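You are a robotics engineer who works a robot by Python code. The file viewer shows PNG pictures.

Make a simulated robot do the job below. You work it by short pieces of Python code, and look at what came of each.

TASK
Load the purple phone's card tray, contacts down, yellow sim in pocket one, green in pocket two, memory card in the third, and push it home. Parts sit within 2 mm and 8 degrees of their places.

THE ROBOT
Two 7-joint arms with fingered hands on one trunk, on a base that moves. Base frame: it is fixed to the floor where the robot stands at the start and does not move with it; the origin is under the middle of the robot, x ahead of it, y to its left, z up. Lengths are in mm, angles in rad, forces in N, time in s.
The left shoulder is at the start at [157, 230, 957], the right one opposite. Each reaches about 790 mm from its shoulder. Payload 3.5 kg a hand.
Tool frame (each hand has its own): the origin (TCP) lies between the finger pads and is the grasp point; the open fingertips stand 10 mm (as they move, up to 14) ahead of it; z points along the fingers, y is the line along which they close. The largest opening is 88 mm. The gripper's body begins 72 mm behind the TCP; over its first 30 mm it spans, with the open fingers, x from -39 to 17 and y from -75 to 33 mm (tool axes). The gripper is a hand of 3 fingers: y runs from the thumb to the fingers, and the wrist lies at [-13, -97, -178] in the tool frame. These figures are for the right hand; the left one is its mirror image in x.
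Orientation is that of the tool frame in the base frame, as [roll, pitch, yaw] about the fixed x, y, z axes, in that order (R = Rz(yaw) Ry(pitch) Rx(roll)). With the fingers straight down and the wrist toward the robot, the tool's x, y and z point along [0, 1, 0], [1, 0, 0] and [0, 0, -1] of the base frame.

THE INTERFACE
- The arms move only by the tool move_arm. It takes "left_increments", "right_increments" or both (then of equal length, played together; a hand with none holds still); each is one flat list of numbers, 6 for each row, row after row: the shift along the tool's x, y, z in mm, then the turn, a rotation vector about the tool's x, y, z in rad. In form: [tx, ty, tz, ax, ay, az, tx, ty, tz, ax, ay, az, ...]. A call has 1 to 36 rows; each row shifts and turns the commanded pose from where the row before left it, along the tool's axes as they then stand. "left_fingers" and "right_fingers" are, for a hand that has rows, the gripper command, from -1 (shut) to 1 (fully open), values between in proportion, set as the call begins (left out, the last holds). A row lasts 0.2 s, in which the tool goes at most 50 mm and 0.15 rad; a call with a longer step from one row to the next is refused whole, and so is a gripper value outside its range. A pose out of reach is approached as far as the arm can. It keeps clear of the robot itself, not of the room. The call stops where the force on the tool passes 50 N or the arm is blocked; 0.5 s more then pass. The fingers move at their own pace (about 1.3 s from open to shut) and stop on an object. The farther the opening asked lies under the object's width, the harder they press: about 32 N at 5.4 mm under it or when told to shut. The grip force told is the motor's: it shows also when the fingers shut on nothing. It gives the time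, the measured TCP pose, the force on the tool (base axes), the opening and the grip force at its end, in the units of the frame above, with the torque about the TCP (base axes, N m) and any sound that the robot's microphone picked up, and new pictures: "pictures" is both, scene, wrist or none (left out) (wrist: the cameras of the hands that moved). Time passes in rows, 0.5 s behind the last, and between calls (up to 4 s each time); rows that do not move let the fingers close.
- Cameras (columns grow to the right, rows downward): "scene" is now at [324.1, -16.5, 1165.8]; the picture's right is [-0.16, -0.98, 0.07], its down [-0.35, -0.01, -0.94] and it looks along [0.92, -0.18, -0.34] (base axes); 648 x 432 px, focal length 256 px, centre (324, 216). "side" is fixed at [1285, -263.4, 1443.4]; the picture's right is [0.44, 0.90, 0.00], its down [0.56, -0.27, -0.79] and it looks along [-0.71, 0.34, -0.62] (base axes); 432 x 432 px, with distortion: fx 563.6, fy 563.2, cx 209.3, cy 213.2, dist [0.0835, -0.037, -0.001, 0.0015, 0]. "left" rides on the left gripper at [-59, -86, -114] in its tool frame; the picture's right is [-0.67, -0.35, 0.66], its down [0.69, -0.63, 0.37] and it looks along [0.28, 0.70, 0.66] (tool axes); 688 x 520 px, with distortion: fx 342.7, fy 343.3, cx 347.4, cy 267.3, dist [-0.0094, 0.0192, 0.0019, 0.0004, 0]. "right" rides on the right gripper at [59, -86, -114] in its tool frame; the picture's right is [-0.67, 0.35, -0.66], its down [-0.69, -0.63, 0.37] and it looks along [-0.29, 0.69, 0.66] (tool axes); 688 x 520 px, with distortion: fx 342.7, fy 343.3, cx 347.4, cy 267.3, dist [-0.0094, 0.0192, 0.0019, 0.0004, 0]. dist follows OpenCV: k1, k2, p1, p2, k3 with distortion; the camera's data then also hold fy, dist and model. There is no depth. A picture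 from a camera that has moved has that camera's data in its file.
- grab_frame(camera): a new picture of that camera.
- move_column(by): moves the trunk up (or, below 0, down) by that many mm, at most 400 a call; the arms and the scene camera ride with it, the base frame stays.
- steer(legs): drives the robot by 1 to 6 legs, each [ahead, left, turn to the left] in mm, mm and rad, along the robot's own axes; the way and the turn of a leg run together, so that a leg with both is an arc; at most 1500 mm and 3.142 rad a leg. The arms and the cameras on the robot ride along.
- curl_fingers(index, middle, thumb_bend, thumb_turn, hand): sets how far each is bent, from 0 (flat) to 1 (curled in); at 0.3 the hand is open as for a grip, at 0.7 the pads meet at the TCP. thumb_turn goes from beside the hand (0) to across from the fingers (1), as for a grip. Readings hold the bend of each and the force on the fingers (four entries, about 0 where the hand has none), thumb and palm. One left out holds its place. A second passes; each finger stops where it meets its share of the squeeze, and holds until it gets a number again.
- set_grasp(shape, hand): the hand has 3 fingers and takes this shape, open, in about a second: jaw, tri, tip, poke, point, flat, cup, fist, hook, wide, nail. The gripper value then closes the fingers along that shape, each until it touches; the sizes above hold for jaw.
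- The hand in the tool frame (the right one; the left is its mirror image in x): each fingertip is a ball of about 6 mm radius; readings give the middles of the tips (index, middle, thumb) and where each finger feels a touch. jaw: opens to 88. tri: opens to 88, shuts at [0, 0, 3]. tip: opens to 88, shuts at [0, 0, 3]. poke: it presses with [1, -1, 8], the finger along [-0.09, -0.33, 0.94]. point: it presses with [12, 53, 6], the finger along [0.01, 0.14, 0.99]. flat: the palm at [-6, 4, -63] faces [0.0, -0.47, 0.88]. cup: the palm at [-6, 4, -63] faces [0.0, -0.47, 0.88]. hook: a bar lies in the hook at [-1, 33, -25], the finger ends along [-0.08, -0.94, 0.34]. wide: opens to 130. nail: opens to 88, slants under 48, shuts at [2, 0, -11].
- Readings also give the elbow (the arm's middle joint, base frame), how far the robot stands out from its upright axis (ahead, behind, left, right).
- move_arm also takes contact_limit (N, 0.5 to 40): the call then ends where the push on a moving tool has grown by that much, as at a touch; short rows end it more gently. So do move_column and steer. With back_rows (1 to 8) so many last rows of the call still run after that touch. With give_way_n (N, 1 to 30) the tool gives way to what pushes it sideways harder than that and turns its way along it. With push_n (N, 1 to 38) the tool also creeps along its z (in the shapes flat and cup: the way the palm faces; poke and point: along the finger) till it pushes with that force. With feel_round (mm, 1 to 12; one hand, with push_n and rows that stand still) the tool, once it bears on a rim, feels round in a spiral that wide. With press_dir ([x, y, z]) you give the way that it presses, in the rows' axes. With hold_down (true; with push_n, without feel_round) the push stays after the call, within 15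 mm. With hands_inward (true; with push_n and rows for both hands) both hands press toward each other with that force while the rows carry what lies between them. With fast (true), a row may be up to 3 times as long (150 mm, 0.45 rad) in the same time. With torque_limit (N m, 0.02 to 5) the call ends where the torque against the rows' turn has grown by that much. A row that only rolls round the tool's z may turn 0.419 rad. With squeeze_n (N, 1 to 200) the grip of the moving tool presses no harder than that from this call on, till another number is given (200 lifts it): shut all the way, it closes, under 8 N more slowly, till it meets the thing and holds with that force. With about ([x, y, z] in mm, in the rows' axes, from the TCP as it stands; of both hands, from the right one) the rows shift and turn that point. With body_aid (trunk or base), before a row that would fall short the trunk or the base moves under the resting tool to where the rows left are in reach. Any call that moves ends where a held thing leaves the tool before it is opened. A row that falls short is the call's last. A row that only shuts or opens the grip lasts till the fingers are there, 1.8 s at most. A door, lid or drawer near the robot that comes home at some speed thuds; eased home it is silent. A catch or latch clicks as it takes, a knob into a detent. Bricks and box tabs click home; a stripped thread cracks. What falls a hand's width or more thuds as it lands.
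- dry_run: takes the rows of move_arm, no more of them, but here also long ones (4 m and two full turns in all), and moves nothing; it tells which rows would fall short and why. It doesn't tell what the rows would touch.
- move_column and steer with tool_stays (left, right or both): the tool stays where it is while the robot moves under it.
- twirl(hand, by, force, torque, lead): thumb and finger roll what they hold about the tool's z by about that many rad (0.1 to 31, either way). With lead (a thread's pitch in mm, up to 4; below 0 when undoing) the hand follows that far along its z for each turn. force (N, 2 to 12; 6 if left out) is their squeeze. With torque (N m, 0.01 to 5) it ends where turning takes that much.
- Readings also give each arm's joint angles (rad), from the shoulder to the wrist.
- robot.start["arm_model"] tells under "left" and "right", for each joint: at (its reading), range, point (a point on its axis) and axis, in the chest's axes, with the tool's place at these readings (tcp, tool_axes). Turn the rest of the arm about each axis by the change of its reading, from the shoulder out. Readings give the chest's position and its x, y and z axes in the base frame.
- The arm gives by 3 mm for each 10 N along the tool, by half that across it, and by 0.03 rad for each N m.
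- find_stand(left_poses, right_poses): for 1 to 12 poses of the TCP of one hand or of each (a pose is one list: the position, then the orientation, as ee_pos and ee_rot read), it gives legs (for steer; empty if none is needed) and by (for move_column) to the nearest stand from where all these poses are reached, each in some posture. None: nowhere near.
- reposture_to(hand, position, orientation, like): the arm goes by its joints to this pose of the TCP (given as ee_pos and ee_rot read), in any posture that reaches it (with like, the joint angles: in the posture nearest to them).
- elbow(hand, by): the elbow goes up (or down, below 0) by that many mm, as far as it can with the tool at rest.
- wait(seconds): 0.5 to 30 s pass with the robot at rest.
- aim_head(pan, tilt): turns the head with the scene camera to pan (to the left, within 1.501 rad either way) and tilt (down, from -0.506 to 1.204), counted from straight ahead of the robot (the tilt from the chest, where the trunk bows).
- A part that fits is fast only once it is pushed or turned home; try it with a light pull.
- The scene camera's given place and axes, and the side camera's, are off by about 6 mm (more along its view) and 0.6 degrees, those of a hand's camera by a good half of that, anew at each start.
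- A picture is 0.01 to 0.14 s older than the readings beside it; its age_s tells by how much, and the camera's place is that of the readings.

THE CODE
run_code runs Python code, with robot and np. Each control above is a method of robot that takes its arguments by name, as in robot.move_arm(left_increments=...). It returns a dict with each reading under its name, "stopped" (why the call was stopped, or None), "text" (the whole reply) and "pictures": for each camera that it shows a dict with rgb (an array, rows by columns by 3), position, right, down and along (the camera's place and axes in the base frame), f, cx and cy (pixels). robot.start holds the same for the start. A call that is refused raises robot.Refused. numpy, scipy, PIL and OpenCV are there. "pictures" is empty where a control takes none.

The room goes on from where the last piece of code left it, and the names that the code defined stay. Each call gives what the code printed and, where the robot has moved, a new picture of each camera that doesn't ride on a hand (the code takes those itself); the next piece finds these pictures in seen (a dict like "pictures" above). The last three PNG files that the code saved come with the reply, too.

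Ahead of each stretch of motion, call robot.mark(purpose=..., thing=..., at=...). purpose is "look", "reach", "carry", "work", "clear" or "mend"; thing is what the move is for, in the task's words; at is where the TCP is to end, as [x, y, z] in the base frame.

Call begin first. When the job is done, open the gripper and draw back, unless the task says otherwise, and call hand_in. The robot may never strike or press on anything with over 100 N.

Request:
begin()

```text
The code runs in /workdir/runs/start0.
t: 0.0
left_ee_pos: [524.7, 200.2, 1082.3]
left_ee_rot: [-3.141, 0.0, 1.572]
left_wrist_force: [-0.2, 0.2, 0.6]
left_wrist_torque: [-0.03, 0.02, 0.01]
left_width: 87.9
left_grip_force: 0.1
left_shape: jaw
left_bend: [0.3, 0.3, 0.3, 0.97]
left_finger forces: [0.0, 0.0, 0.0, 0.0, 0.0, 0.0]
left_fingertips: [[-4.5, 48.6, 1.8], [9.2, 50.3, 3.2], [0.2, -49.9, 1.1]]
left_joint angles: [2.445, 1.379, -1.056, 1.824, 2.484, -2.279, 1.84]
left_elbow: [325.4, 430.6, 1104.8]
right_ee_pos: [431.5, -182.0, 1113.6]
right_ee_rot: [-3.14, 0.001, 1.571]
right_wrist_force: [0.1, -0.6, 0.3]
right_wrist_torque: [-0.02, -0.01, -0.02]
right_width: 87.6
right_grip_force: 0.0
right_shape: jaw
right_bend: [0.3, 0.3, 0.3, 0.97]
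right_finger forces: [0.0, 0.0, 0.0, 0.1, 0.0, 0.0]
right_fingertips: [[4.8, 49.2, 1.9], [-8.6, 50.1, 3.4], [0.2, -49.0, 1.5]]
right_joint angles: [2.772, 1.428, -1.192, 1.957, -2.152, 2.402, -2.864]
right_elbow: [284.5, -433.6, 1143.9]
trunk travel left (down, up): [-50.0, 405.0]
robot x, y, heading: [-0.8, 1.1, -0.003]
stands out: [588.0, 247.0, 502.0, 502.0]
chest position: [100.0, -1.1, 947.0]
chest axes: [[0.9081, 0.0, -0.4189], [0.0, 1.0, 0.0], [0.4189, 0.0, 0.9081]]
head pan, tilt: [-0.176, -0.077]
at 0 s; pictures: scene, side
```

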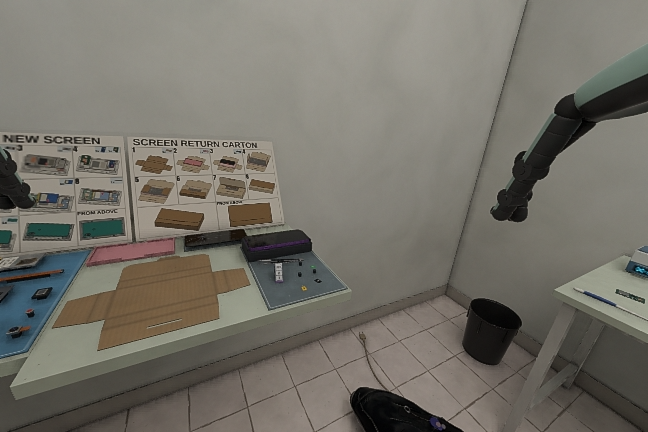

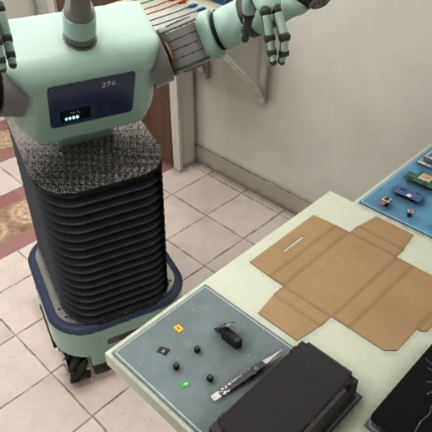

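```python
import numpy as np, cv2, json
from PIL import Image
print(robot.start.keys())
for k,v in robot.start.items():
    if k not in ('pictures',): print(k, str(v)[:1500])
pics=robot.start['pictures']
for k,p in pics.items():
    print(k,{a:b for a,b in p.items() if a!='rgb'})
def crop(p,x0,y0,x1,y1,s,name):
    im=Image.fromarray(p['rgb'] if isinstance(p,dict) else p).crop((x0,y0,x1,y1)).resize((int((x1-x0)*s),int((y1-y0)*s)),Image.BICUBIC); im.save(name)
crop(pics['scene'],230,215,360,320,8,'a.png')
crop(pics['side'],100,270,380,432,4,'b.png')
```

```text
dict_keys(['stopped', 'text', 't', 'left_ee_pos', 'left_ee_rot', 'left_wrist_force', 'left_wrist_torque', 'left_width', 'left_grip_force', 'left_shape', 'left_bend', 'left_finger forces', 'left_fingertips', 'left_joint angles', 'left_elbow', 'right_ee_pos', 'right_ee_rot', 'right_wrist_force', 'right_wrist_torque', 'right_width', 'right_grip_force', 'right_shape', 'right_bend', 'right_finger forces', 'right_fingertips', 'right_joint angles', 'right_elbow', 'trunk travel left (down, up)', 'robot x, y, heading', 'stands out', 'chest position', 'chest axes', 'head pan, tilt', 'pictures', 'arm_model'])
stopped None
text t: 0.0
left_ee_pos: [524.7, 200.2, 1082.3]
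left_ee_rot: [-3.141, 0.0, 1.572]
left_wrist_force: [-0.2, 0.2, 0.6]
left_wrist_torque: [-0.03, 0.02, 0.01]
left_width: 87.9
left_grip_force: 0.1
left_shape: jaw
left_bend: [0.3, 0.3, 0.3, 0.97]
left_finger forces: [0.0, 0.0, 0.0, 0.0, 0.0, 0.0]
left_fingertips: [[-4.5, 48.6, 1.8], [9.2, 50.3, 3.2], [0.2, -49.9, 1.1]]
left_joint angles: [2.445, 1.379, -1.056, 1.824, 2.484, -2.279, 1.84]
left_elbow: [325.4, 430.6, 1104.8]
right_ee_pos: [431.5, -182.0, 1113.6]
right_ee_rot: [-3.14, 0.001, 1.571]
right_wrist_force: [0.1, -0.6, 0.3]
right_wrist_torque: [-0.02, -0.01, -0.02]
right_width: 87.6
right_grip_force: 0.0
right_shape: jaw
right_bend: [0.3, 0.3, 0.3, 0.97]
right_finger forces: [0.0, 0.0, 0.0, 0.1, 0.0, 0.0]
right_fingertips: [[4.8, 49.2, 1.9], [-8.6, 50.1, 3.4], [0.2, -49.0, 1.5]]
right_joint angles: [2.772, 1.428, -1.192, 1.957, -2.152, 2.402, -2.864]
right_elbow: [284.5, -433.6, 1143.9]
trunk travel left (down, up): [-50.0, 405.0]
robot x, y, heading: [-0.8, 1.1, -0.003]
stands out: [588.0, 247.0, 502.0, 502.0]
chest position: [100.0, -1.1, 947.0]
chest axes: [[0.9081, 0.0, -0.4189], [0.0, 1.0, 0.0], [0.4189, 0.0, 0.9081]]
head pan, tilt: [-0.176, -0.077]
t 0.0
left_ee_pos [524.7, 200.2, 1082.3]
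left_ee_rot [-3.141, 0.0, 1.572]
left_wrist_force [-0.2, 0.2, 0.6]
left_wrist_torque [-0.03, 0.02, 0.01]
left_width 87.9
left_grip_force 0.1
left_shape jaw
left_bend [0.3, 0.3, 0.3, 0.97]
left_finger forces [0.0, 0.0, 0.0, 0.0, 0.0, 0.0]
left_fingertips [[-4.5, 48.6, 1.8], [9.2, 50.3, 3.2], [0.2, -49.9, 1.1]]
left_joint angles [2.445, 1.379, -1.056, 1.824, 2.484, -2.279, 1.84]
left_elbow [325.4, 430.6, 1104.8]
right_ee_pos [431.5, -182.0, 1113.6]
right_ee_rot [-3.14, 0.001, 1.571]
right_wrist_force [0.1, -0.6, 0.3]
right_wrist_torque [-0.02, -0.01, -0.02]
right_width 87.6
right_grip_force 0.0
right_shape jaw
right_bend [0.3, 0.3, 0.3, 0.97]
right_finger forces [0.0, 0.0, 0.0, 0.1, 0.0, 0.0]
right_fingertips [[4.8, 49.2, 1.9], [-8.6, 50.1, 3.4], [0.2, -49.0, 1.5]]
right_joint angles [2.772, 1.428, -1.192, 1.957, -2.152, 2.402, -2.864]
right_elbow [284.5, -433.6, 1143.9]
trunk travel left (down, up) [-50.0, 405.0]
robot x, y, heading [-0.8, 1.1, -0.003]
stands out [588.0, 247.0, 502.0, 502.0]
chest position [100.0, -1.1, 947.0]
chest axes [[0.9081, 0.0, -0.4189], [0.0, 1.0, 0.0], [0.4189, 0.0, 0.9081]]
head pan, tilt [-0.176, -0.077]
arm_model {'left': {'at': [2.44538, 1.37933, -1.0561, 1.82474, 2.4843, -2.27992, 1.84028], 'range': [[-1.15192, 2.96706], [-0.40143, 2.56563], [-2.56563, 2.56563], [0.03491, 2.51327], [-2.86234, 2.86234], [-2.86234, 2.86234], [-3.00197, 3.00197]], 'point': [[35.3, 173.0, -0.2], [47.9, 230.0, 33.5], [75.0, 296.4, 88.4], [141.4, 432.3, 238.0], [153.5, 372.8, 312.2], [159.7, 212.7, 422.4], [208.3, 212.7, 396.6]], 'axis': [[0.0014, -0.9553, -0.2955], [-0.7701, -0.1896, 0.6091], [-0.2998, -0.7352, -0.6079], [0.9475, -0.1554, -0.2794], [-0.0321, 0.8233, -0.5667], [-0.8339, 0.2295, -0.5019], [-0.8827, -0.0002, 0.4699]], 'slides': [False, False, False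, False, False, False, False], 'tcp': [322.6, 200.0, 302.1], 'tool_axes': [[-0.0007, 1.0, -0.0009], [0.9065, 0.001, 0.4221], [0.4221, -0.0005, -0.9065]]}, 'right': {'at': [2.77193, 1.42681, -1.19119, 1.95582, -2.15217, 2.40087, -2.86443], 'range': [[-1.15192, 2.96706], [-0.40143, 2.56563], [-2.56563, 2.56563], [0.03491, 2.51327], [-2.86234, 2.86234], [-2.86234, 2.86234], [-3.00197, 3.00197]], 'point': [[35.3, -173.0, -0.2], [42.3, -229.1, 36.6], [56.0, -296.3, 95.3], [86.8, -434.4, 254.3], [81.2, -366.4, 321.7], [61.8, -194.6, 410.6], [110.3, -194.6, 384.7]], 'axis': [[-0.0014, -0.9553, 0.2955], [0.9341, -0.1067, -0.3407], [0.1521, -0.7444, 0.6502], [-0.9873, -0.1451, 0.0649], [-0.0998, 0.8837, 0.4574], [0.3301, 0.8331, -0.4439], [0.8824, 0.0001, -0.4704]], 'slides': [False, False, False, False, False, False, False], 'tcp': [224.6, -181.9, 290.2],
scene {'position': array([ 324.1,  -16.5, 1165.8]), 'right': array([-0.1598, -0.9844,  0.0737]), 'down': array([-0.3498, -0.0134, -0.9367]), 'along': array([ 0.9231, -0.1754, -0.3422]), 'f': 256.0, 'cx': 324.0, 'cy': 216.0, 'age_s': 0.033}
right {'position': array([ 344.1, -122.4, 1227.9]), 'right': array([ 0.3498, -0.6711,  0.6536]), 'down': array([-0.6298, -0.685 , -0.3663]), 'along': array([ 0.6936, -0.2835, -0.6622]), 'f': 342.7, 'cx': 347.4, 'cy': 267.3, 'fy': 343.3, 'dist': array([-0.0094,  0.0192,  0.0019,  0.0004,  0.    ]), 'model': 'radial', 'age_s': 0.026}
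left {'position': array([ 438.6,  140.6, 1196.2]), 'right': array([-0.3488, -0.6716, -0.6537]), 'down': array([-0.631,  0.684, -0.366]), 'along': array([ 0.6929,  0.2847, -0.6624]), 'f': 342.7, 'cx': 347.4, 'cy': 267.3, 'fy': 343.3, 'dist': array([-0.0094,  0.0192,  0.0019,  0.0004,  0.    ]), 'model': 'radial', 'age_s': 0.049}
side {'position': array([1285. , -263.4, 1443.4]), 'right': array([0.4366, 0.8997, 0.    ]), 'down': array([ 0.5551, -0.2694, -0.787 ]), 'along': array([-0.708 ,  0.3436, -0.617 ]), 'f': 563.6, 'cx': 209.3, 'cy': 213.2, 'fy': 563.2, 'dist': array([ 0.0835, -0.037 , -0.001 ,  0.0015,  0.    ]), 'model': 'radial', 'age_s': 0.038}
at 0 s; pictures: a.png, b.png
```

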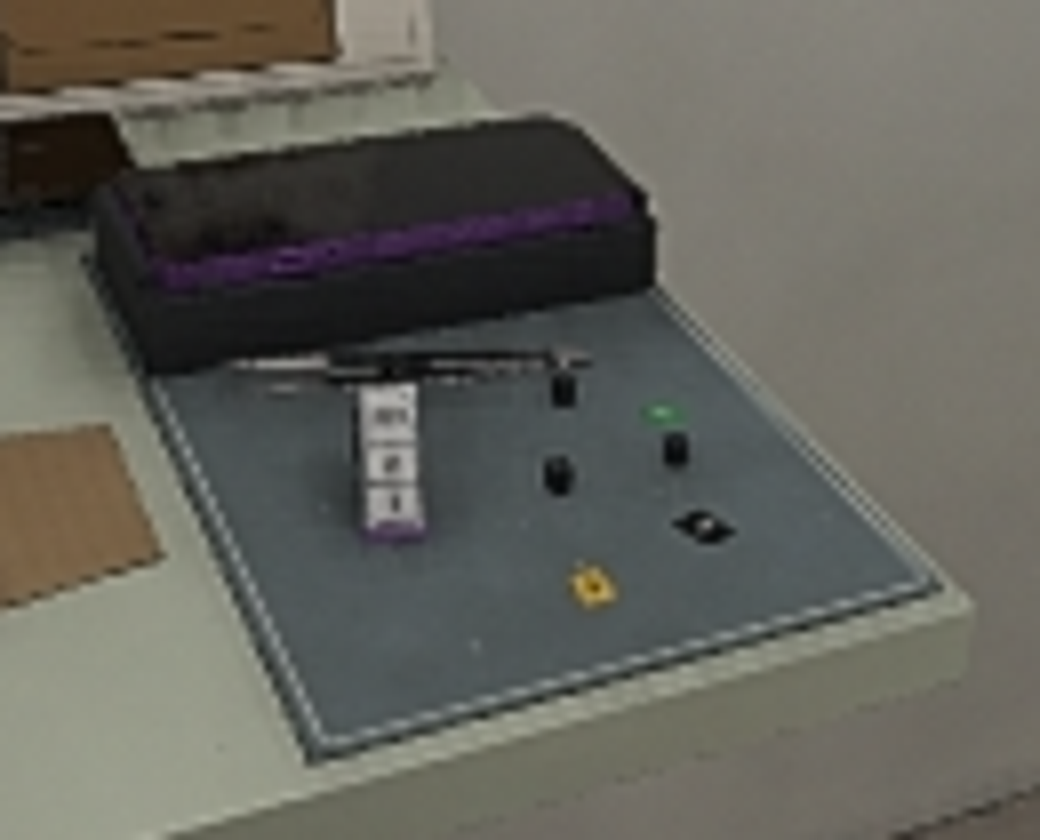

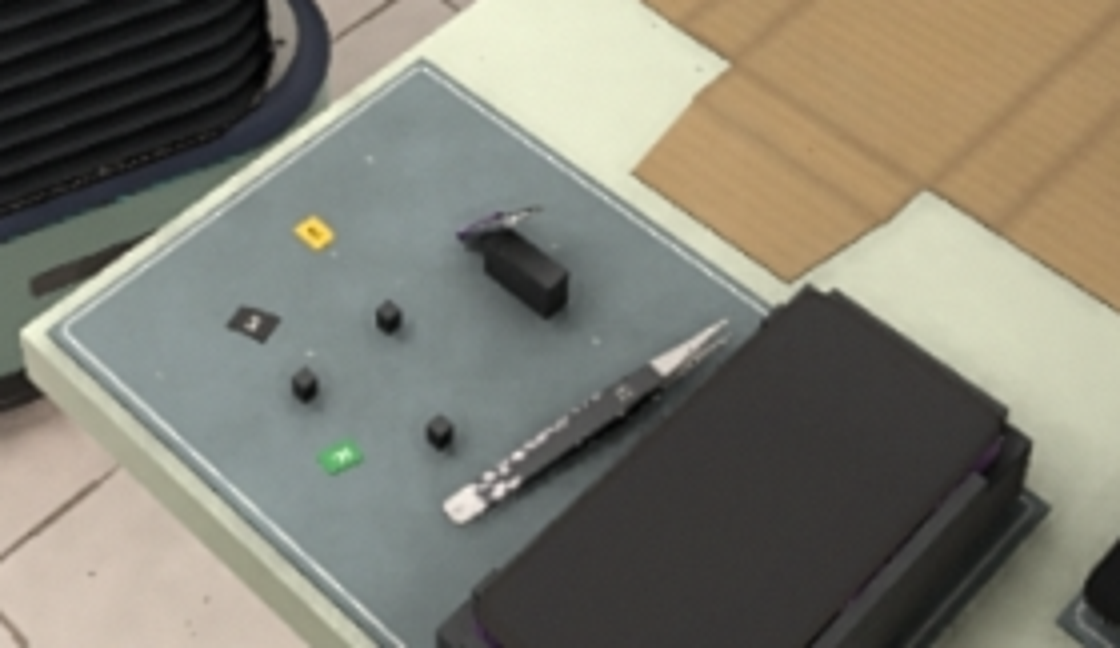

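```python
Image.fromarray(pics['right']['rgb']).save('r.png')
Image.fromarray(pics['left']['rgb']).save('l.png')
def ray(p,u,v):
    fx=p['f'];fy=p.get('fy',fx)
    K=np.array([[fx,0,p['cx']],[0,fy,p['cy']],[0,0,1]])
    d=np.array(p.get('dist',np.zeros(5)),float)
    n=cv2.undistortPoints(np.array([[[u,v]]],float),K,d)[0,0]
    r=p['right']*n[0]+p['down']*n[1]+p['along']
    return np.array(p['position'],float), r/np.linalg.norm(r)
def tri(obs):
    A=np.zeros((3,3));b=np.zeros(3)
    rs=[ray(*o) for o in obs]
    for o,r in rs:
        M=np.eye(3)-np.outer(r,r);A+=M;b+=M@o
    X=np.linalg.solve(A,b)
    return X,[float(np.linalg.norm(np.cross(X-o,r))) for o,r in rs]
def onz(p,u,v,z):
    o,r=ray(p,u,v);return o+r*(z-o[2])/r[2]
def proj(p,X):
    X=np.atleast_2d(np.array(X,float))-p['position']
    R=np.array([p['right'],p['down'],p['along']])
    c=X@np.linalg.inv(R)
    fx=p['f'];fy=p.get('fy',fx)
    K=np.array([[fx,0,p['cx']],[0,fy,p['cy']],[0,0,1]])
    return cv2.projectPoints(c.reshape(-1,1,3),np.zeros(3),np.zeros(3),K,np.array(p.get('dist',np.zeros(5)),float))[0].reshape(-1,2)
def A(x,y): return (pics['scene'],230+x/8-0.5,215+y/8-0.5)
def B(x,y): return (pics['side'],100+x/4-0.5,270+y/4-0.5)
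for n,a,b in [('yellow',(593,586),(314,232)),('mem',(704,526),(253,323)),('green',(662,412),(340,457)),('c1',(558,470),(389,312)),('c2',(676,445),(304,380)),('c3',(563,385),(440,428)),('matcorner',(310,760),(421,58)),('matcorner2',(945,587),(50,332)),('traypurple',(393,535),(468,236)),('trayend',(388,385),(535,208))]:
    print(n,tri([A(*a),B(*b)]))
```

```text
yellow (array([791.37653453, -72.81550203, 825.2095298 ]), [0.09003544855093798, 0.09003544855097155])
mem (array([ 818.25991929, -106.99602362,  824.83779604]), [0.03175042405037356, 0.031750424050387735])
green (array([ 879.51746251, -101.99259869,  825.31406753]), [0.08597182441511164, 0.08597182441508705])
c1 (array([839.01524934, -66.06319944, 831.42359485]), [0.25203772533094976, 0.2520377253309611])
c2 (array([ 851.43966391, -102.42482998,  831.02822189]), [0.24706478616989522, 0.24706478616991215])
c3 (array([887.43624036, -70.80911048, 831.11880339]), [0.5042461413144971, 0.5042461413144954])
matcorner (array([ 7.29285459e+02, -6.41941599e-01,  8.23633949e+02]), [0.8213451318217351, 0.8213451318217893])
matcorner2 (array([ 789.28592121, -170.34016613,  822.3520734 ]), [1.1415395375808057, 1.1415395375807231])
traypurple (array([816.58355238, -21.79963068, 825.14868478]), [2.9476101528991294, 2.947610152899244])
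trayend (array([842.02620939, -14.9758172 , 859.85480964]), [2.2013882058610816, 2.201388205861254])
at 0 s; pictures: r.png, l.png
```

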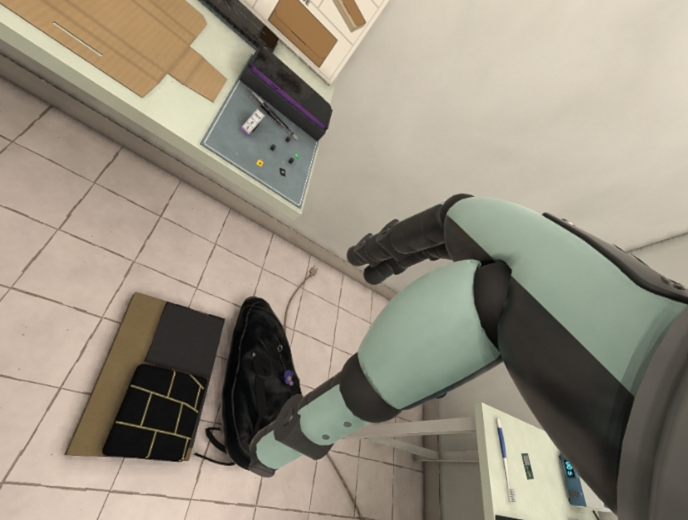

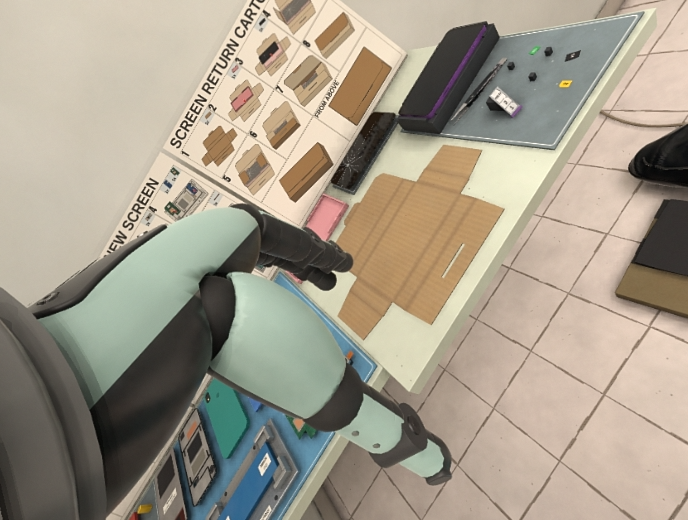

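```python
crop(pics['right'],200,40,340,210,6,'r.png')
crop(pics['left'],390,10,620,160,5,'l.png')
crop(pics['side'],195,305,265,365,14,'b.png')
```

```text
at 0 s; pictures: r.png, l.png, b.png
```

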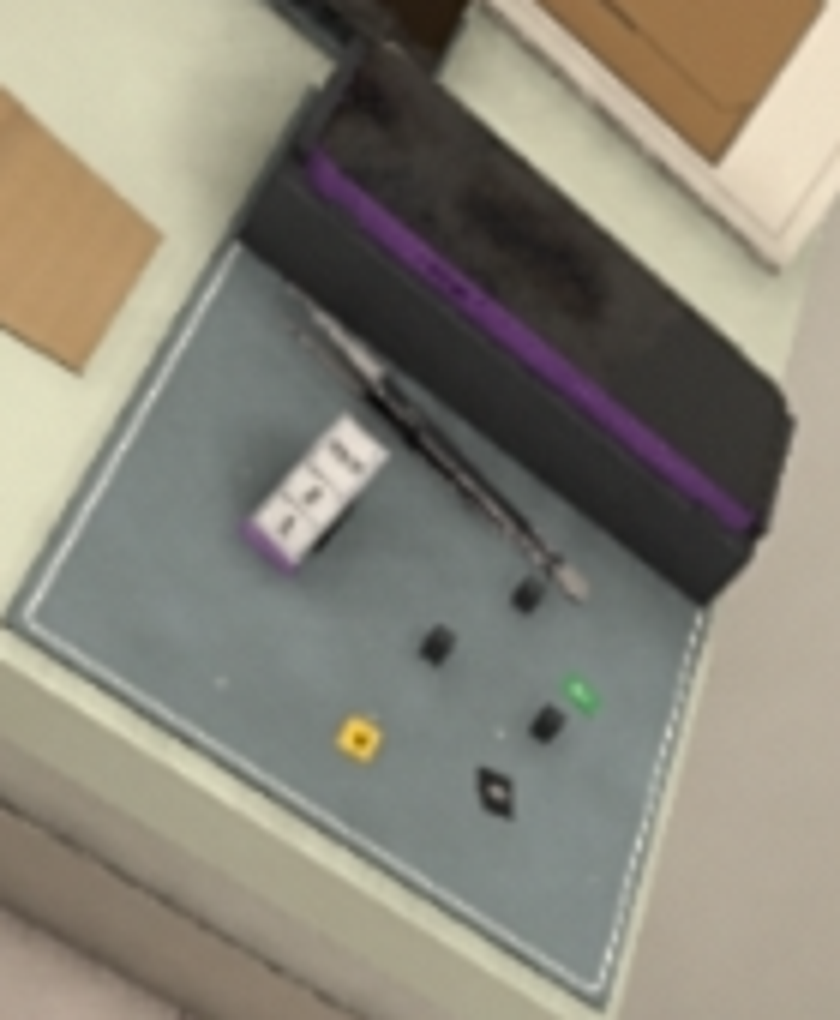

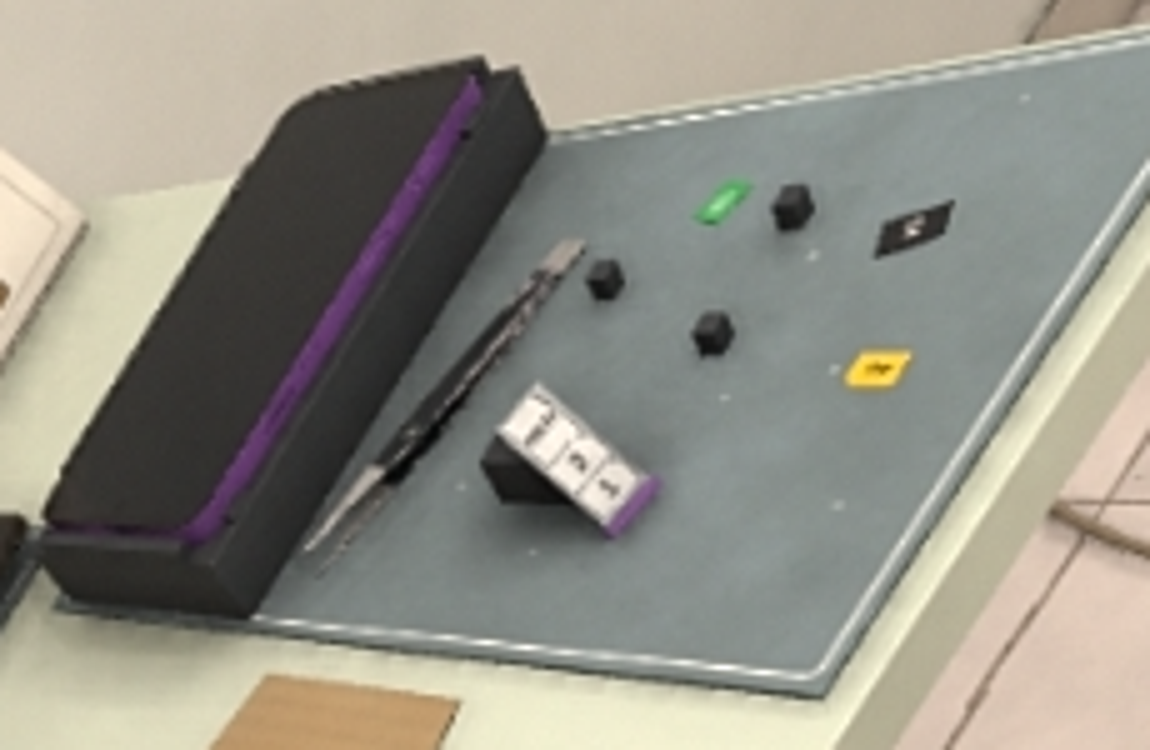

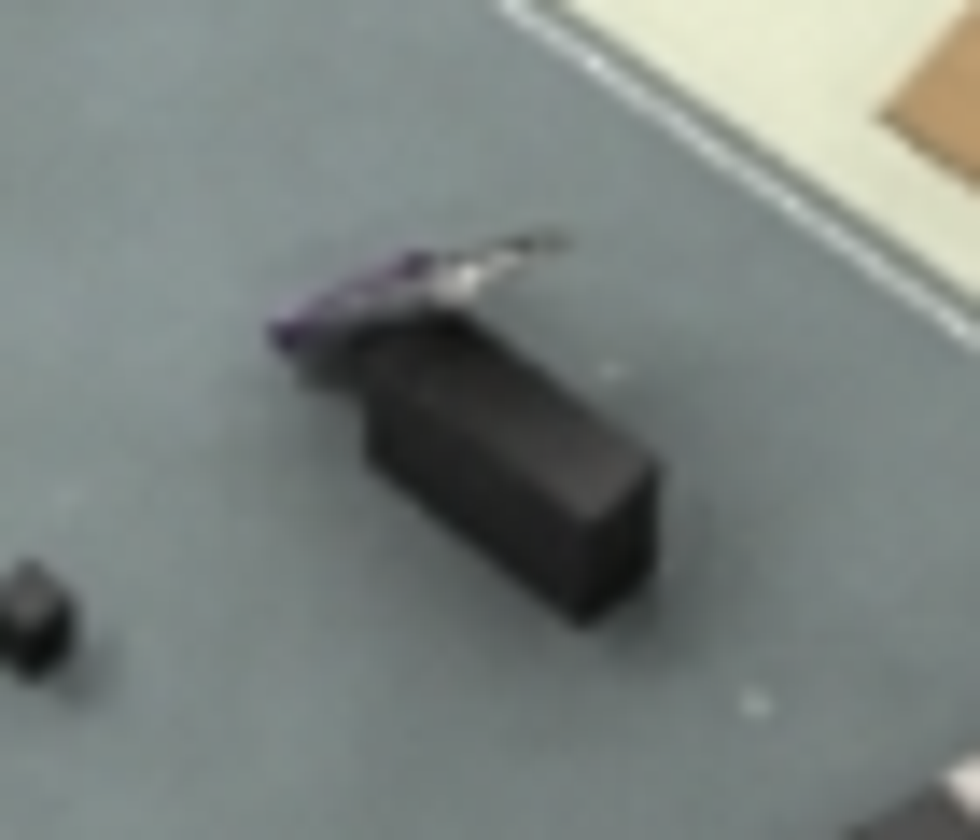

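```python
R_=pics['right'];L_=pics['left'];S_=pics['scene'];D_=pics['side']
for n,uv in [('bag',(255,298)),('bag',(240,465)),('bag',(225,400)),('bag',(300,395)),('bk',(135,293)),('bk',(223,320)),('bk',(190,460)),('bk',(66,455)),('cable',(313,270))]:
    print(n,onz(R_,*uv,0).round(),onz(R_,*uv,80).round())
for n,uv in [('bag',(352,392)),('bag',(460,430)),('bin',(487,362)),('tleg',(510,430)),('wallcorner',(447,292)),('wall',(100,432))]:
    print(n,onz(S_,*uv,0).round(),onz(S_,*uv,80).round())
for n,uv in [('bench',(351,290)),('bench',(10,388)),('t2',(555,290)),('t2',(648,330)),('t2',(622,256))]:
    print(n,onz(S_,*uv,822).round(),onz(S_,*uv,750).round())
for n,uv in [('base',(85,385)),('base',(183,290)),('base',(140,340))]:
    print(n,onz(D_,*uv,0).round(),onz(D_,*uv,150).round())
def Rr(x,y): return (R_,200+x/6-0.5,40+y/6-0.5)
def Ll(x,y): return (L_,390+x/5-0.5,10+y/5-0.5)
for n,o in [('yellow',[A(593,586),B(314,232),Rr(360,739),Ll(878,369)]),('mem',[A(704,526),B(253,323),Rr(495,793),Ll(914,229)]),('green',[A(662,412),B(340,457),Rr(580,695),Ll(723,202)]),
 ('trayTL',[Rr(347,413),Ll(538,382),A(416,385)][:2]),('trayTL',[Rr(347,413),Ll(497,430),A(361,385)]),('trayTR',[Rr(389,453),Ll(538,382),A(416,385)]),('trayBL',[Rr(243,530),Ll(614,538),A(364,540)]),('trayBR',[Rr(290,575),Ll(660,485),A(424,537)]),
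 ('slot',[Rr(443,279),Ll(277,422),A(290,261)]),('phoneL',[Rr(315,165),Ll(205,525),A(163,274)]),('phoneR',[Rr(745,520),Ll(475,85),A(635,203)]),
 ('holderL',[Rr(240,238),Ll(252,615),A(148,373)]),('holderR',[Rr(705,603),Ll(548,138),A(655,284)]),('twtip',[Ll(305,550),A(232,365),B(727,322)]),('twend',[Ll(575,243),A(588,358),B(452,515),Rr(580,595)])]:
    X,e=tri(o);print(n,X.round(1),np.round(e,1))
```

```text
bag [1109. -353.   -0.] [1059. -338.   80.]
bag [ 598. -654.    0.] [ 581. -620.   80.]
bag [ 730. -487.    0.] [ 704. -463.   80.]
bag [ 912. -737.    0.] [ 875. -697.   80.]
bk [826. -30.   0.] [795. -36.  80.]
bk [ 948. -308.    0.] [ 908. -296.   80.]
bk [ 535. -500.    0.] [ 522. -475.   80.]
bk [ 405. -217.    0.] [ 401. -211.   80.]
cable [1442. -495.    0.] [1371. -470.   80.]
bag [1117. -365.    0.] [1062. -341.   80.]
bag [ 910. -778.    0.] [ 870. -726.   80.]
bin [ 1198. -1155.     0.] [ 1138. -1077.    80.]
tleg [ 884. -998.    0.] [ 845. -930.   80.]
wallcorner [ 1804. -1317.     0.] [ 1702. -1228.    80.]
wall [1072.  641.    0.] [1021.  595.   80.]
bench [ 781. -177.  822.] [ 877. -211.  750.]
bench [610. 315. 822.] [670. 384. 750.]
t2 [ 751. -688.  822.] [ 840. -829.  750.]
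t2 [ 616. -753.  822.] [ 677. -908.  750.]
t2 [  907. -1146.   822.] [ 1029. -1383.   750.]
base [ 212. -153.    0.] [ 323. -164.  150.]
base [-16. 265.   0.] [119. 210. 150.]
base [126.  51.   0.] [247.  19. 150.]
yellow [787.5 -71.8 824.7] [2.7 2.7 5.1 6.4]
mem [ 814.2 -105.9  824. ] [3.1 2.8 5.2 6.7]
green [ 875.3 -101.1  823.8] [3.5 2.7 5.  7.3]
trayTL [801.5 -13.4 885.8] [1.9 1.9]
trayTL [821.4  -8.7 870. ] [2.7 4.  1.6]
trayTR [822.6 -22.9 869.9] [3.2 3.8 1.7]
trayBL [795.3 -10.4 838.5] [3.  4.1 1.2]
trayBR [796.5 -26.2 838.4] [3.  3.6 1. ]
slot [902.1  12.  866. ] [4.1 5.2 1.8]
phoneL [881.3  48.7 873.6] [3.  3.8 0.8]
phoneR [939.7 -94.2 867.1] [3.6 5.5 3.8]
holderL [876.6  53.8 842.4] [2.9 4.4 1.6]
holderR [ 932.7 -102.5  840.3] [3.6 5.6 3.1]
twtip [891.7  30.9 833.2] [5.2 3.9 2.8]
twend [910.  -79.4 824.2] [7.1 3.5 3.  5.6]
at 0 s; pictures: none, as the robot has not moved
```

```python
crop(pics['side'],0,200,230,432,4,'b.png')
crop(pics['right'],40,260,340,490,3.5,'r.png')
from scipy.spatial.transform import Rotation as Rot
def Rdown(yaw):  # tool y points along heading yaw
    y=np.array([np.cos(yaw),np.sin(yaw),0]);z=np.array([0,0,-1.]);return np.column_stack([np.cross(y,z),y,z])
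def pose(p,R): return list(map(float,p))+list(map(float,Rot.from_matrix(R).as_euler('xyz')))
for yaws in ([0.34],[0.34+1.57],[0.34-1.57],[0.34,0.34+1.57],[0.34,0.34-1.57]):
    P=[pose(p,Rdown(y)) for y in yaws for p in ([790,-72,835],[878,-101,835],[815,-20,850],[890,10,866])]
    print(yaws,'R',robot.find_stand(right_poses=P))
    print(yaws,'L',robot.find_stand(left_poses=P))
```

```text
[0.34] R {'stopped': None, 'text': 'legs: [[225.0, 75.0, 0.0]]\nby: 0.0', 'legs': [[225.0, 75.0, 0.0]], 'by': 0.0, 'pictures': {}}
[0.34] L {'stopped': None, 'text': 'legs: [[150.0, -150.0, 0.0], [0.0, 0.0, -0.262]]\nby: 0.0', 'legs': [[150.0, -150.0, 0.0], [0.0, 0.0, -0.262]], 'by': 0.0, 'pictures': {}}
[1.9100000000000001] R {'stopped': None, 'text': 'legs: [[375.0, 150.0, 0.0]]\nby: 0.0', 'legs': [[375.0, 150.0, 0.0]], 'by': 0.0, 'pictures': {}}
[1.9100000000000001] L {'stopped': None, 'text': 'legs: [[225.0, 0.0, 0.0], [0.0, 0.0, -1.047]]\nby: 0.0', 'legs': [[225.0, 0.0, 0.0], [0.0, 0.0, -1.047]], 'by': 0.0, 'pictures': {}}
[-1.23] R {'stopped': None, 'text': 'legs: [[300.0, 75.0, 0.0]]\nby: 0.0', 'legs': [[300.0, 75.0, 0.0]], 'by': 0.0, 'pictures': {}}
[-1.23] L {'stopped': None, 'text': 'legs: [[150.0, 0.0, 0.0], [0.0, 0.0, -0.524]]\nby: 0.0', 'legs': [[150.0, 0.0, 0.0], [0.0, 0.0, -0.524]], 'by': 0.0, 'pictures': {}}
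[0.34, 1.9100000000000001] R {'stopped': None, 'text': 'legs: [[300.0, 75.0, 0.0]]\nby: 0.0', 'legs': [[300.0, 75.0, 0.0]], 'by': 0.0, 'pictures': {}}
[0.34, 1.9100000000000001] L {'stopped': None, 'text': 'legs: [[225.0, 0.0, 0.0], [0.0, 0.0, -1.047]]\nby: 0.0', 'legs': [[225.0, 0.0, 0.0], [0.0, 0.0, -1.047]], 'by': 0.0, 'pictures': {}}
[0.34, -1.23] R {'stopped': None, 'text': 'legs: [[300.0, 75.0, 0.0]]\nby: 0.0', 'legs': [[300.0, 75.0, 0.0]], 'by': 0.0, 'pictures': {}}
[0.34, -1.23] L {'stopped': None, 'text': 'legs: [[150.0, 0.0, 0.0], [0.0, 0.0, -0.524]]\nby: 0.0', 'legs': [[150.0, 0.0, 0.0], [0.0, 0.0, -0.524]], 'by': 0.0, 'pictures': {}}
at 0 s; pictures: scene, side, b.png, r.png
```

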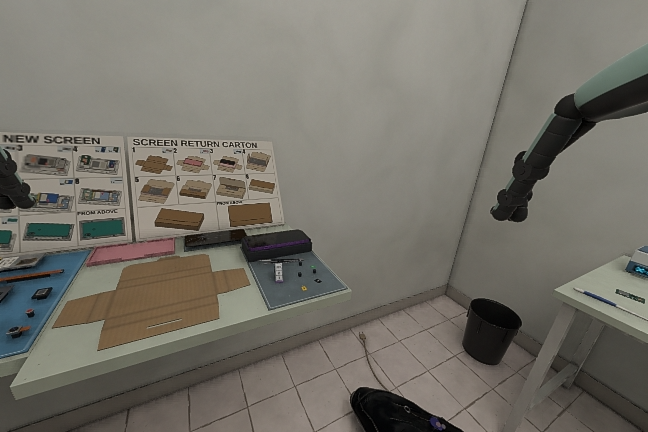

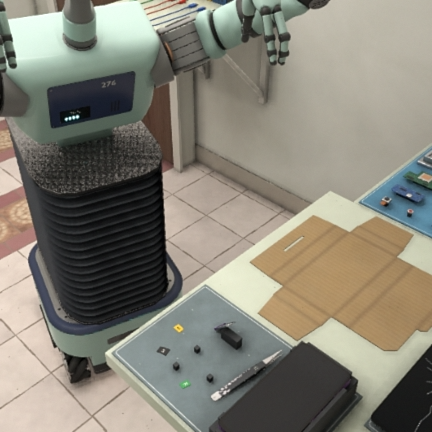

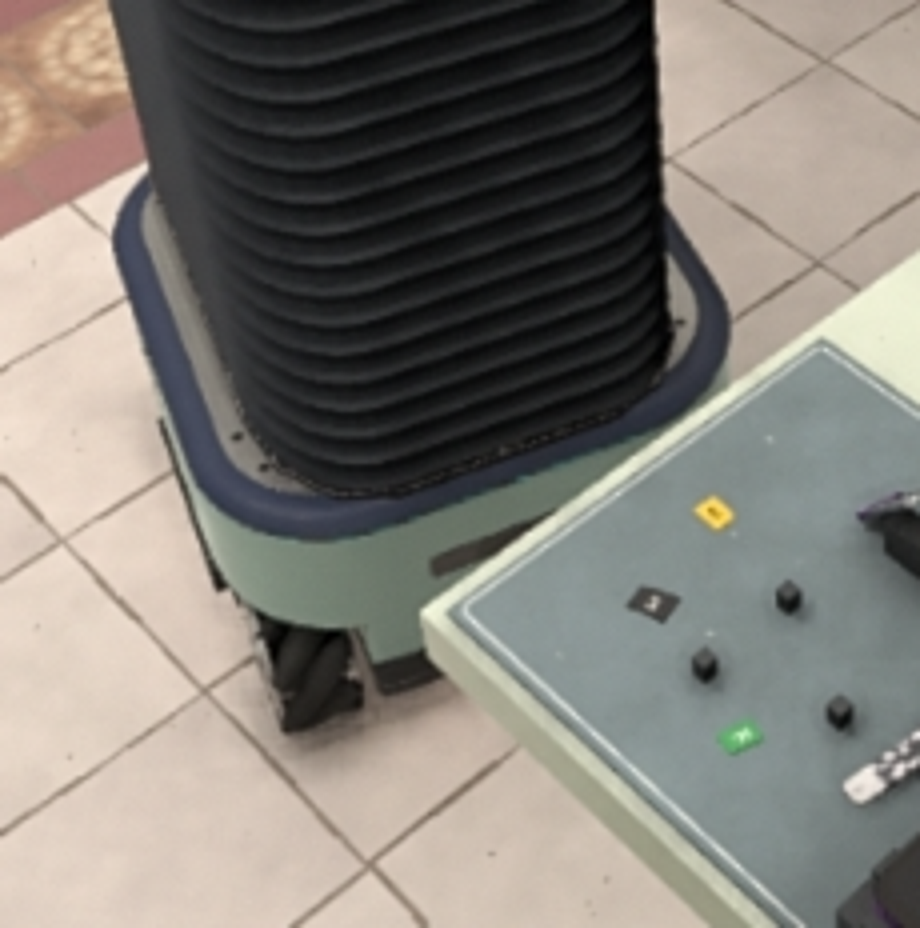

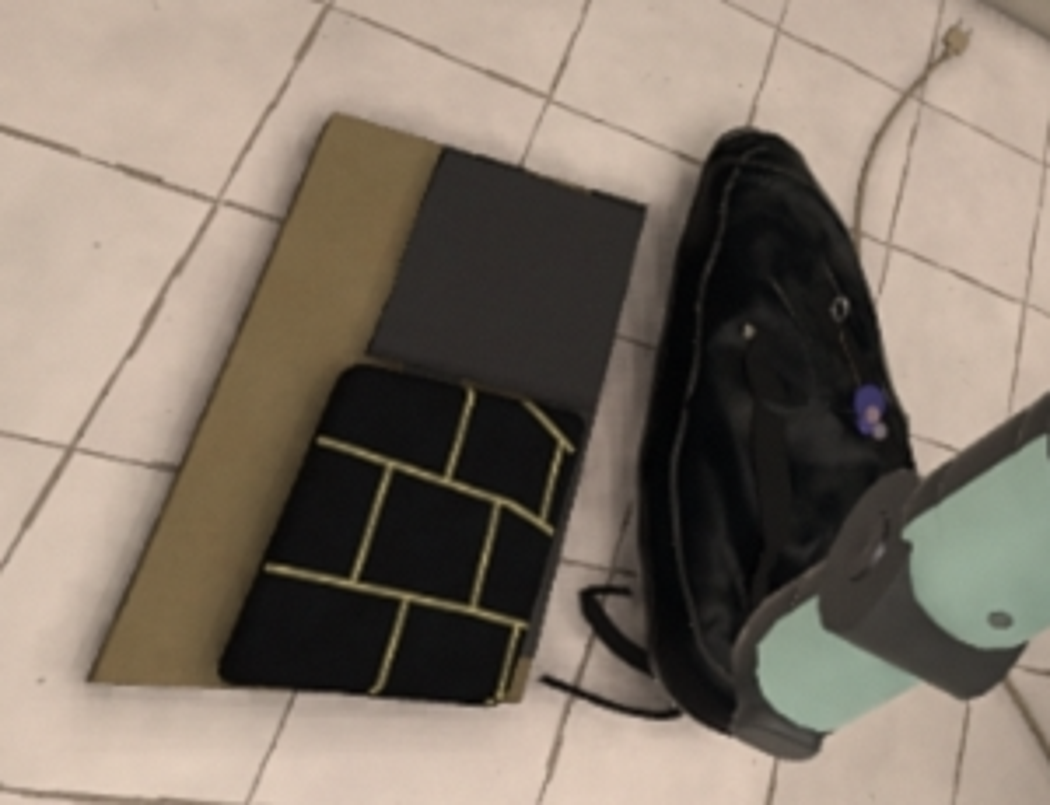

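```python
from scipy.optimize import least_squares
AM=robot.start['arm_model']
print(AM.keys(), AM['right']['tool_axes'])
def fk(hand,q,chest_p,chest_R,full=False):
    m=AM[hand];R=np.eye(3);t=np.zeros(3);pts=[]
    for i in range(7):
        a=np.array(m['axis'][i]);a=a/np.linalg.norm(a);p=np.array(m['point'][i])
        pts.append(chest_p+chest_R@(R@p+t))
        Ri=Rot.from_rotvec(a*(q[i]-m['at'][i])).as_matrix()
        t=R@(p-Ri@p)+t;R=R@Ri
    P=chest_p+chest_R@(R@np.array(m['tcp'])+t);Q=chest_R@R@np.array(m['tool_axes']).T
    return (P,Q,np.array(pts)) if full else (P,Q)
st=robot.start
cp=np.array(st['chest position']);cR=np.array(st['chest axes']).T
for h in('left','right'):
    P,Q,pts=fk(h,st[h+'_joint angles'],cp,cR,True);print(P.round(1),st[h+'_ee_pos']);print(Q.round(3));print(pts.round())
print('poster',onz(S_,284,224,822),onz(S_,135,241,822),tri([(S_,273,141),(L_,290,-30)]))
print(tri([(S_,284,224),(L_,405,50)]), tri([(S_,131,137),(L_,163,152)]))
for uv in [(72,382),(28,260),(75,335),(182,280)]: print(onz(D_,*uv,0).round(),onz(D_,*uv,230).round())
```

```text
dict_keys(['left', 'right']) [[0.0003, 1.0, 0.0007], [0.9068, -0.0006, 0.4216], [0.4216, 0.0005, -0.9068]]
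[ 519.7  198.8 1086.2] [524.7, 200.2, 1082.3]
[[-0.001  1.     0.003]
 [ 1.     0.001 -0.002]
 [-0.002  0.003 -1.   ]]
[[ 132.  172.  932.]
 [ 158.  229.  957.]
 [ 205.  295.  996.]
 [ 328.  431. 1104.]
 [ 370.  372. 1166.]
 [ 422.  212. 1264.]
 [ 456.  212. 1220.]]
[ 425.3 -183.4 1116. ] [431.5, -182.0, 1113.6]
[[ 0.002  1.     0.002]
 [ 1.    -0.002  0.   ]
 [ 0.     0.002 -1.   ]]
[[ 132. -174.  932.]
 [ 154. -230.  963.]
 [ 191. -297. 1010.]
 [ 285. -436. 1141.]
 [ 308. -368. 1205.]
 [ 328. -196. 1294.]
 [ 361. -196. 1250.]]
poster [1165.34905513  -36.25455792  822.        ] [1033.35651092  370.95035582  822.        ] (array([1195.90173832,   15.33270449, 1078.38689004]), [22.51770880379899, 22.5177088037989])
(array([1130.05146638,  -35.26107578,  836.02655444]), [0.40552403132099407, 0.40552403132079096]) (array([1196.49725521,  422.66855515, 1075.44271142]), [9.765090712449302, 9.76509071244936])
[ 184. -185.    0.] [ 360. -197.  230.]
[-412. -192.    0.] [-141. -203.  230.]
[  14. -130.    0.] [ 217. -151.  230.]
[-63. 281.   0.] [152. 195. 230.]
at 0 s; pictures: none, as the robot has not moved
```

```python
def Rz(a): return Rot.from_rotvec([0,0,a]).as_matrix()
def ik(hand,P,Q,q0,cp,cR,w=0.0):
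    rg=np.array(AM[hand]['range']);lo=rg[:,0]+0.04;hi=rg[:,1]-0.04
    q0=np.clip(np.array(q0),lo+1e-4,hi-1e-4)
    def f(q):
        p,R=fk(hand,q,cp,cR)
        return np.r_[(p-P),200*Rot.from_matrix(Q.T@R).as_rotvec(),0.5*(q-q0)]
    s=least_squares(f,q0,bounds=(lo,hi),max_nfev=40)
    return s.x,np.linalg.norm(s.fun[:6])
def chest_at(x,y,h):
    return Rz(h)@np.array([100.8,-2.2,947])+np.array([x,y,0]),Rz(h)@cR
import time
t0=time.time()
for stand in [(330,130,0.34),(330,130,0.0),(380,150,0.15),(280,110,0.34)]:
    c,C=chest_at(*stand)
    q=np.array(st['right_joint angles'])
    p0,Q0=fk('right',q,c,C)
    T=np.array([830,-60,830.])
    for s in np.linspace(0,1,6)[1:]:
        q,e=ik('right',p0+(T-p0)*s,Rdown(stand[2]),q,c,C)
    print(stand,'q',q.round(2),round(e,1))
    for sg in (1,-1):
        qq=q.copy();out=[]
        for k in range(1,13):
            yaw=stand[2]+sg*k*np.pi/12
            qq,e=ik('right',T,Rdown(yaw),qq,c,C)
            if e>2: break
            last=(round(np.degrees(yaw)),qq.round(2),fk('right',qq,c,C,True)[2][3].round())
        print('   ',sg,last)
print(time.time()-t0)
```

```text
(330, 130, 0.34) q [ 1.12  2.53 -0.82  2.47 -1.46  0.65 -2.71] 25.9
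Traceback (most recent call last):
  File "code7", line 29, in <module>
    print('   ',sg,last)
                   ^^^^
NameError: name 'last' is not defined
at 0 s; pictures: none, as the robot has not moved
```

```python
def rod(a,th):
    K=np.array([[0,-a[2],a[1]],[a[2],0,-a[0]],[-a[1],a[0],0]]);return np.eye(3)+np.sin(th)*K+(1-np.cos(th))*K@K
MD={h:dict(ax=np.array(AM[h]['axis'])/np.linalg.norm(AM[h]['axis'],axis=1)[:,None],pt=np.array(AM[h]['point']),at=np.array(AM[h]['at']),rg=np.array(AM[h]['range']),tcp=np.array(AM[h]['tcp']),TA=Rot.from_matrix(np.array(AM[h]['tool_axes']).T).as_matrix()) for h in('left','right')}
def fkj(h,q,c,C):
    m=MD[h];R=C.copy();t=c.copy();pts=np.zeros((7,3));ax=np.zeros((7,3))
    for i in range(7):
        p=m['pt'][i];pts[i]=R@p+t;ax[i]=R@m['ax'][i]
        Ri=rod(m['ax'][i],q[i]-m['at'][i]);t=R@(p-Ri@p)+t;R=R@Ri
    P=R@m['tcp']+t;Q=R@m['TA']
    J=np.vstack([np.cross(ax,P-pts).T,200*ax.T])
    return P,Q,J,pts
def ik(h,P,Q,q0,c,C,n=60,mg=0.05):
    rg=MD[h]['rg'];lo=rg[:,0]+mg;hi=rg[:,1]-mg;q=np.clip(np.array(q0,float),lo,hi)
    for it in range(n):
        p,R,J,_=fkj(h,q,c,C)
        e=np.r_[P-p,200*cv2.Rodrigues(Q@R.T)[0].ravel()]
        if np.linalg.norm(e)<0.2: break
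        free=np.ones(7,bool)
        for _ in range(3):
            Jf=J*free;dq=Jf.T@np.linalg.solve(Jf@Jf.T+100*np.eye(6),e)
            bad=((q<=lo+1e-6)&(dq<0))|((q>=hi-1e-6)&(dq>0))
            if not bad.any():break
            free&=~bad
        mx=np.abs(dq).max()
        if mx>0.4:dq*=0.4/mx
        q=np.clip(q+dq,lo,hi)
    return q,np.linalg.norm(e)
rng=np.random.default_rng(0)
t0=time.time()
stand=(330,130,0.2);c,C=chest_at(*stand);T=np.array([830,-60,830.])
rg=MD['right']['rg']
for yd in range(-180,180,30):
    sols=[]
    for k in range(25):
        q,e=ik('right',T,Rdown(np.radians(yd)),rng.uniform(rg[:,0],rg[:,1]),c,C)
        if e<1: sols.append(q)
    print(yd,len(sols))
    sols.sort(key=lambda q:-np.min(np.minimum(q-rg[:,0],rg[:,1]-q)))
    for q in sols[:4]: print('     ',q.round(2),fkj('right',q,c,C)[3][3].round())
print(time.time()-t0)
```

```text
-180 13
      [ 2.51  1.45 -2.12  1.85 -1.38  2.08  0.16] [ 737. -249. 1083.]
      [ 2.68  1.37 -2.37  1.84 -1.26  1.97  0.12] [ 733. -233. 1110.]
      [ 1.57  1.42 -0.89  1.85 -2.    2.69  0.07] [ 755. -274.  964.]
      [ 2.28 -0.27  1.82  1.86 -0.28  2.74 -2.26] [731. 161. 978.]
-150 5
      [ 2.3   1.4  -1.81  1.92 -1.82  2.43 -0.33] [ 757. -239. 1061.]
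      [ 2.7   1.27 -2.36  1.9  -1.49  2.09 -0.3 ] [ 742. -205. 1124.]
      [ 1.98  1.4  -1.39  1.92 -2.14  2.76 -0.48] [ 766. -250. 1017.]
      [-0.57  2.5   0.99  1.75 -1.64  2.31 -0.42] [ 730. -212. 1088.]
-120 7
      [ 2.46  1.34 -1.96  2.05 -2.    2.42 -0.72] [ 756. -222. 1087.]
      [ 2.31  1.37 -1.76  2.06 -2.17  2.59 -0.81] [ 762. -231. 1064.]
      [ 2.81  1.18 -2.44  2.04 -1.64  2.02 -0.62] [ 735. -182. 1150.]
      [ 2.86 -0.31  2.52  2.04 -2.2  -1.43  2.06] [ 639.  183. 1092.]
-90 10
      [ 2.31  1.4  -1.72  2.24 -2.42  2.61 -1.2 ] [ 756. -238. 1066.]
      [-0.65  2.44  1.24  2.08 -2.28  2.47 -1.2 ] [ 727. -227. 1078.]
      [ 2.9   1.19 -2.46  2.22  2.53 -1.92 -2.77] [ 721. -185. 1162.]
      [-0.72  2.43  1.32  2.08  2.81 -2.54 -2.36] [ 729. -230. 1070.]
-60 11
      [-0.53  2.34  1.16  2.29 -2.35  2.22 -1.44] [ 704. -251. 1085.]
      [ 2.4   1.5  -1.78  2.43 -2.5   2.37 -1.45] [ 733. -260. 1073.]
      [ 2.35  1.5  -1.72  2.43 -2.53  2.41 -1.48] [ 735. -261. 1067.]
      [ 1.98  1.49 -1.29  2.43  2.74 -2.8  -2.48] [ 747. -268. 1025.]
-30 9
      [-0.83  2.13  1.49  2.44 -2.53  2.05 -1.83] [ 679. -300. 1048.]
      [-1.03  2.13  1.69  2.44 -2.59  2.11 -1.88] [ 682. -302. 1037.]
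      [-1.05  2.13  1.71  2.44 -2.6   2.12 -1.89] [ 682. -303. 1036.]
      [-0.69  2.13  1.35  2.44 -2.48  2.01 -1.8 ] [ 676. -299. 1055.]
0 0
30 3
      [ 0.21  1.59  0.56  2.44 -2.13  1.5  -2.92] [ 618. -364.  940.]
      [ 0.39  1.47  0.46  2.46  1.92 -1.69  1.15] [ 631. -358.  903.]
      [-1.1   1.78  1.65  2.4   1.74 -1.08  0.99] [ 591. -356. 1032.]
60 15
      [-0.53  1.76  1.1   2.24  2.21 -1.07  0.13] [ 597. -361. 1006.]
      [ 0.38  1.44  0.45  2.29  2.2  -1.57  0.43] [ 629. -358.  895.]
      [ 0.41  1.41  0.45  2.29  2.2  -1.63  0.46] [ 633. -355.  884.]
      [ 0.56  1.22  0.43  2.3  -2.12  1.91  2.52] [ 653. -332.  834.]
90 15
      [ 0.75  1.08  0.34  2.11 -2.16  2.29  1.83] [ 691. -295.  807.]
      [ 0.85  2.03 -0.42  2.12 -0.95  1.13  1.81] [ 622. -334. 1055.]
      [ 1.3   1.99 -0.84  2.15 -1.05  1.17  1.85] [ 624. -341. 1040.]
      [ 2.63  0.07  2.16  2.15  0.53  2.31 -0.58] [ 743.   96. 1101.]
120 9
      [ 1.29  1.75 -0.72  1.97 -1.24  1.68  1.33] [ 677. -330.  996.]
      [ 1.47  1.78 -0.93  1.98 -1.2   1.64  1.31] [ 675. -329. 1008.]
      [ 1.88  1.8  -1.39  1.99 -1.15  1.59  1.28] [ 673. -325. 1025.]
      [-0.23  2.14  0.6   1.87 -0.9   1.48  1.14] [ 662. -302. 1069.]
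150 9
      [ 2.25  1.63 -1.81  1.88 -1.26  1.89  0.71] [ 712. -292. 1046.]
      [ 1.98  1.64 -1.48  1.88 -1.34  1.96  0.74] [ 715. -298. 1025.]
      [ 1.16  1.34 -0.34  1.85 -1.92  2.53  0.7 ] [ 736. -292.  904.]
      [ 2.42 -0.1   2.01  1.88 -0.2   2.77 -1.78] [ 749.  132. 1029.]
14.192081928253174
at 0 s; pictures: none, as the robot has not moved
```

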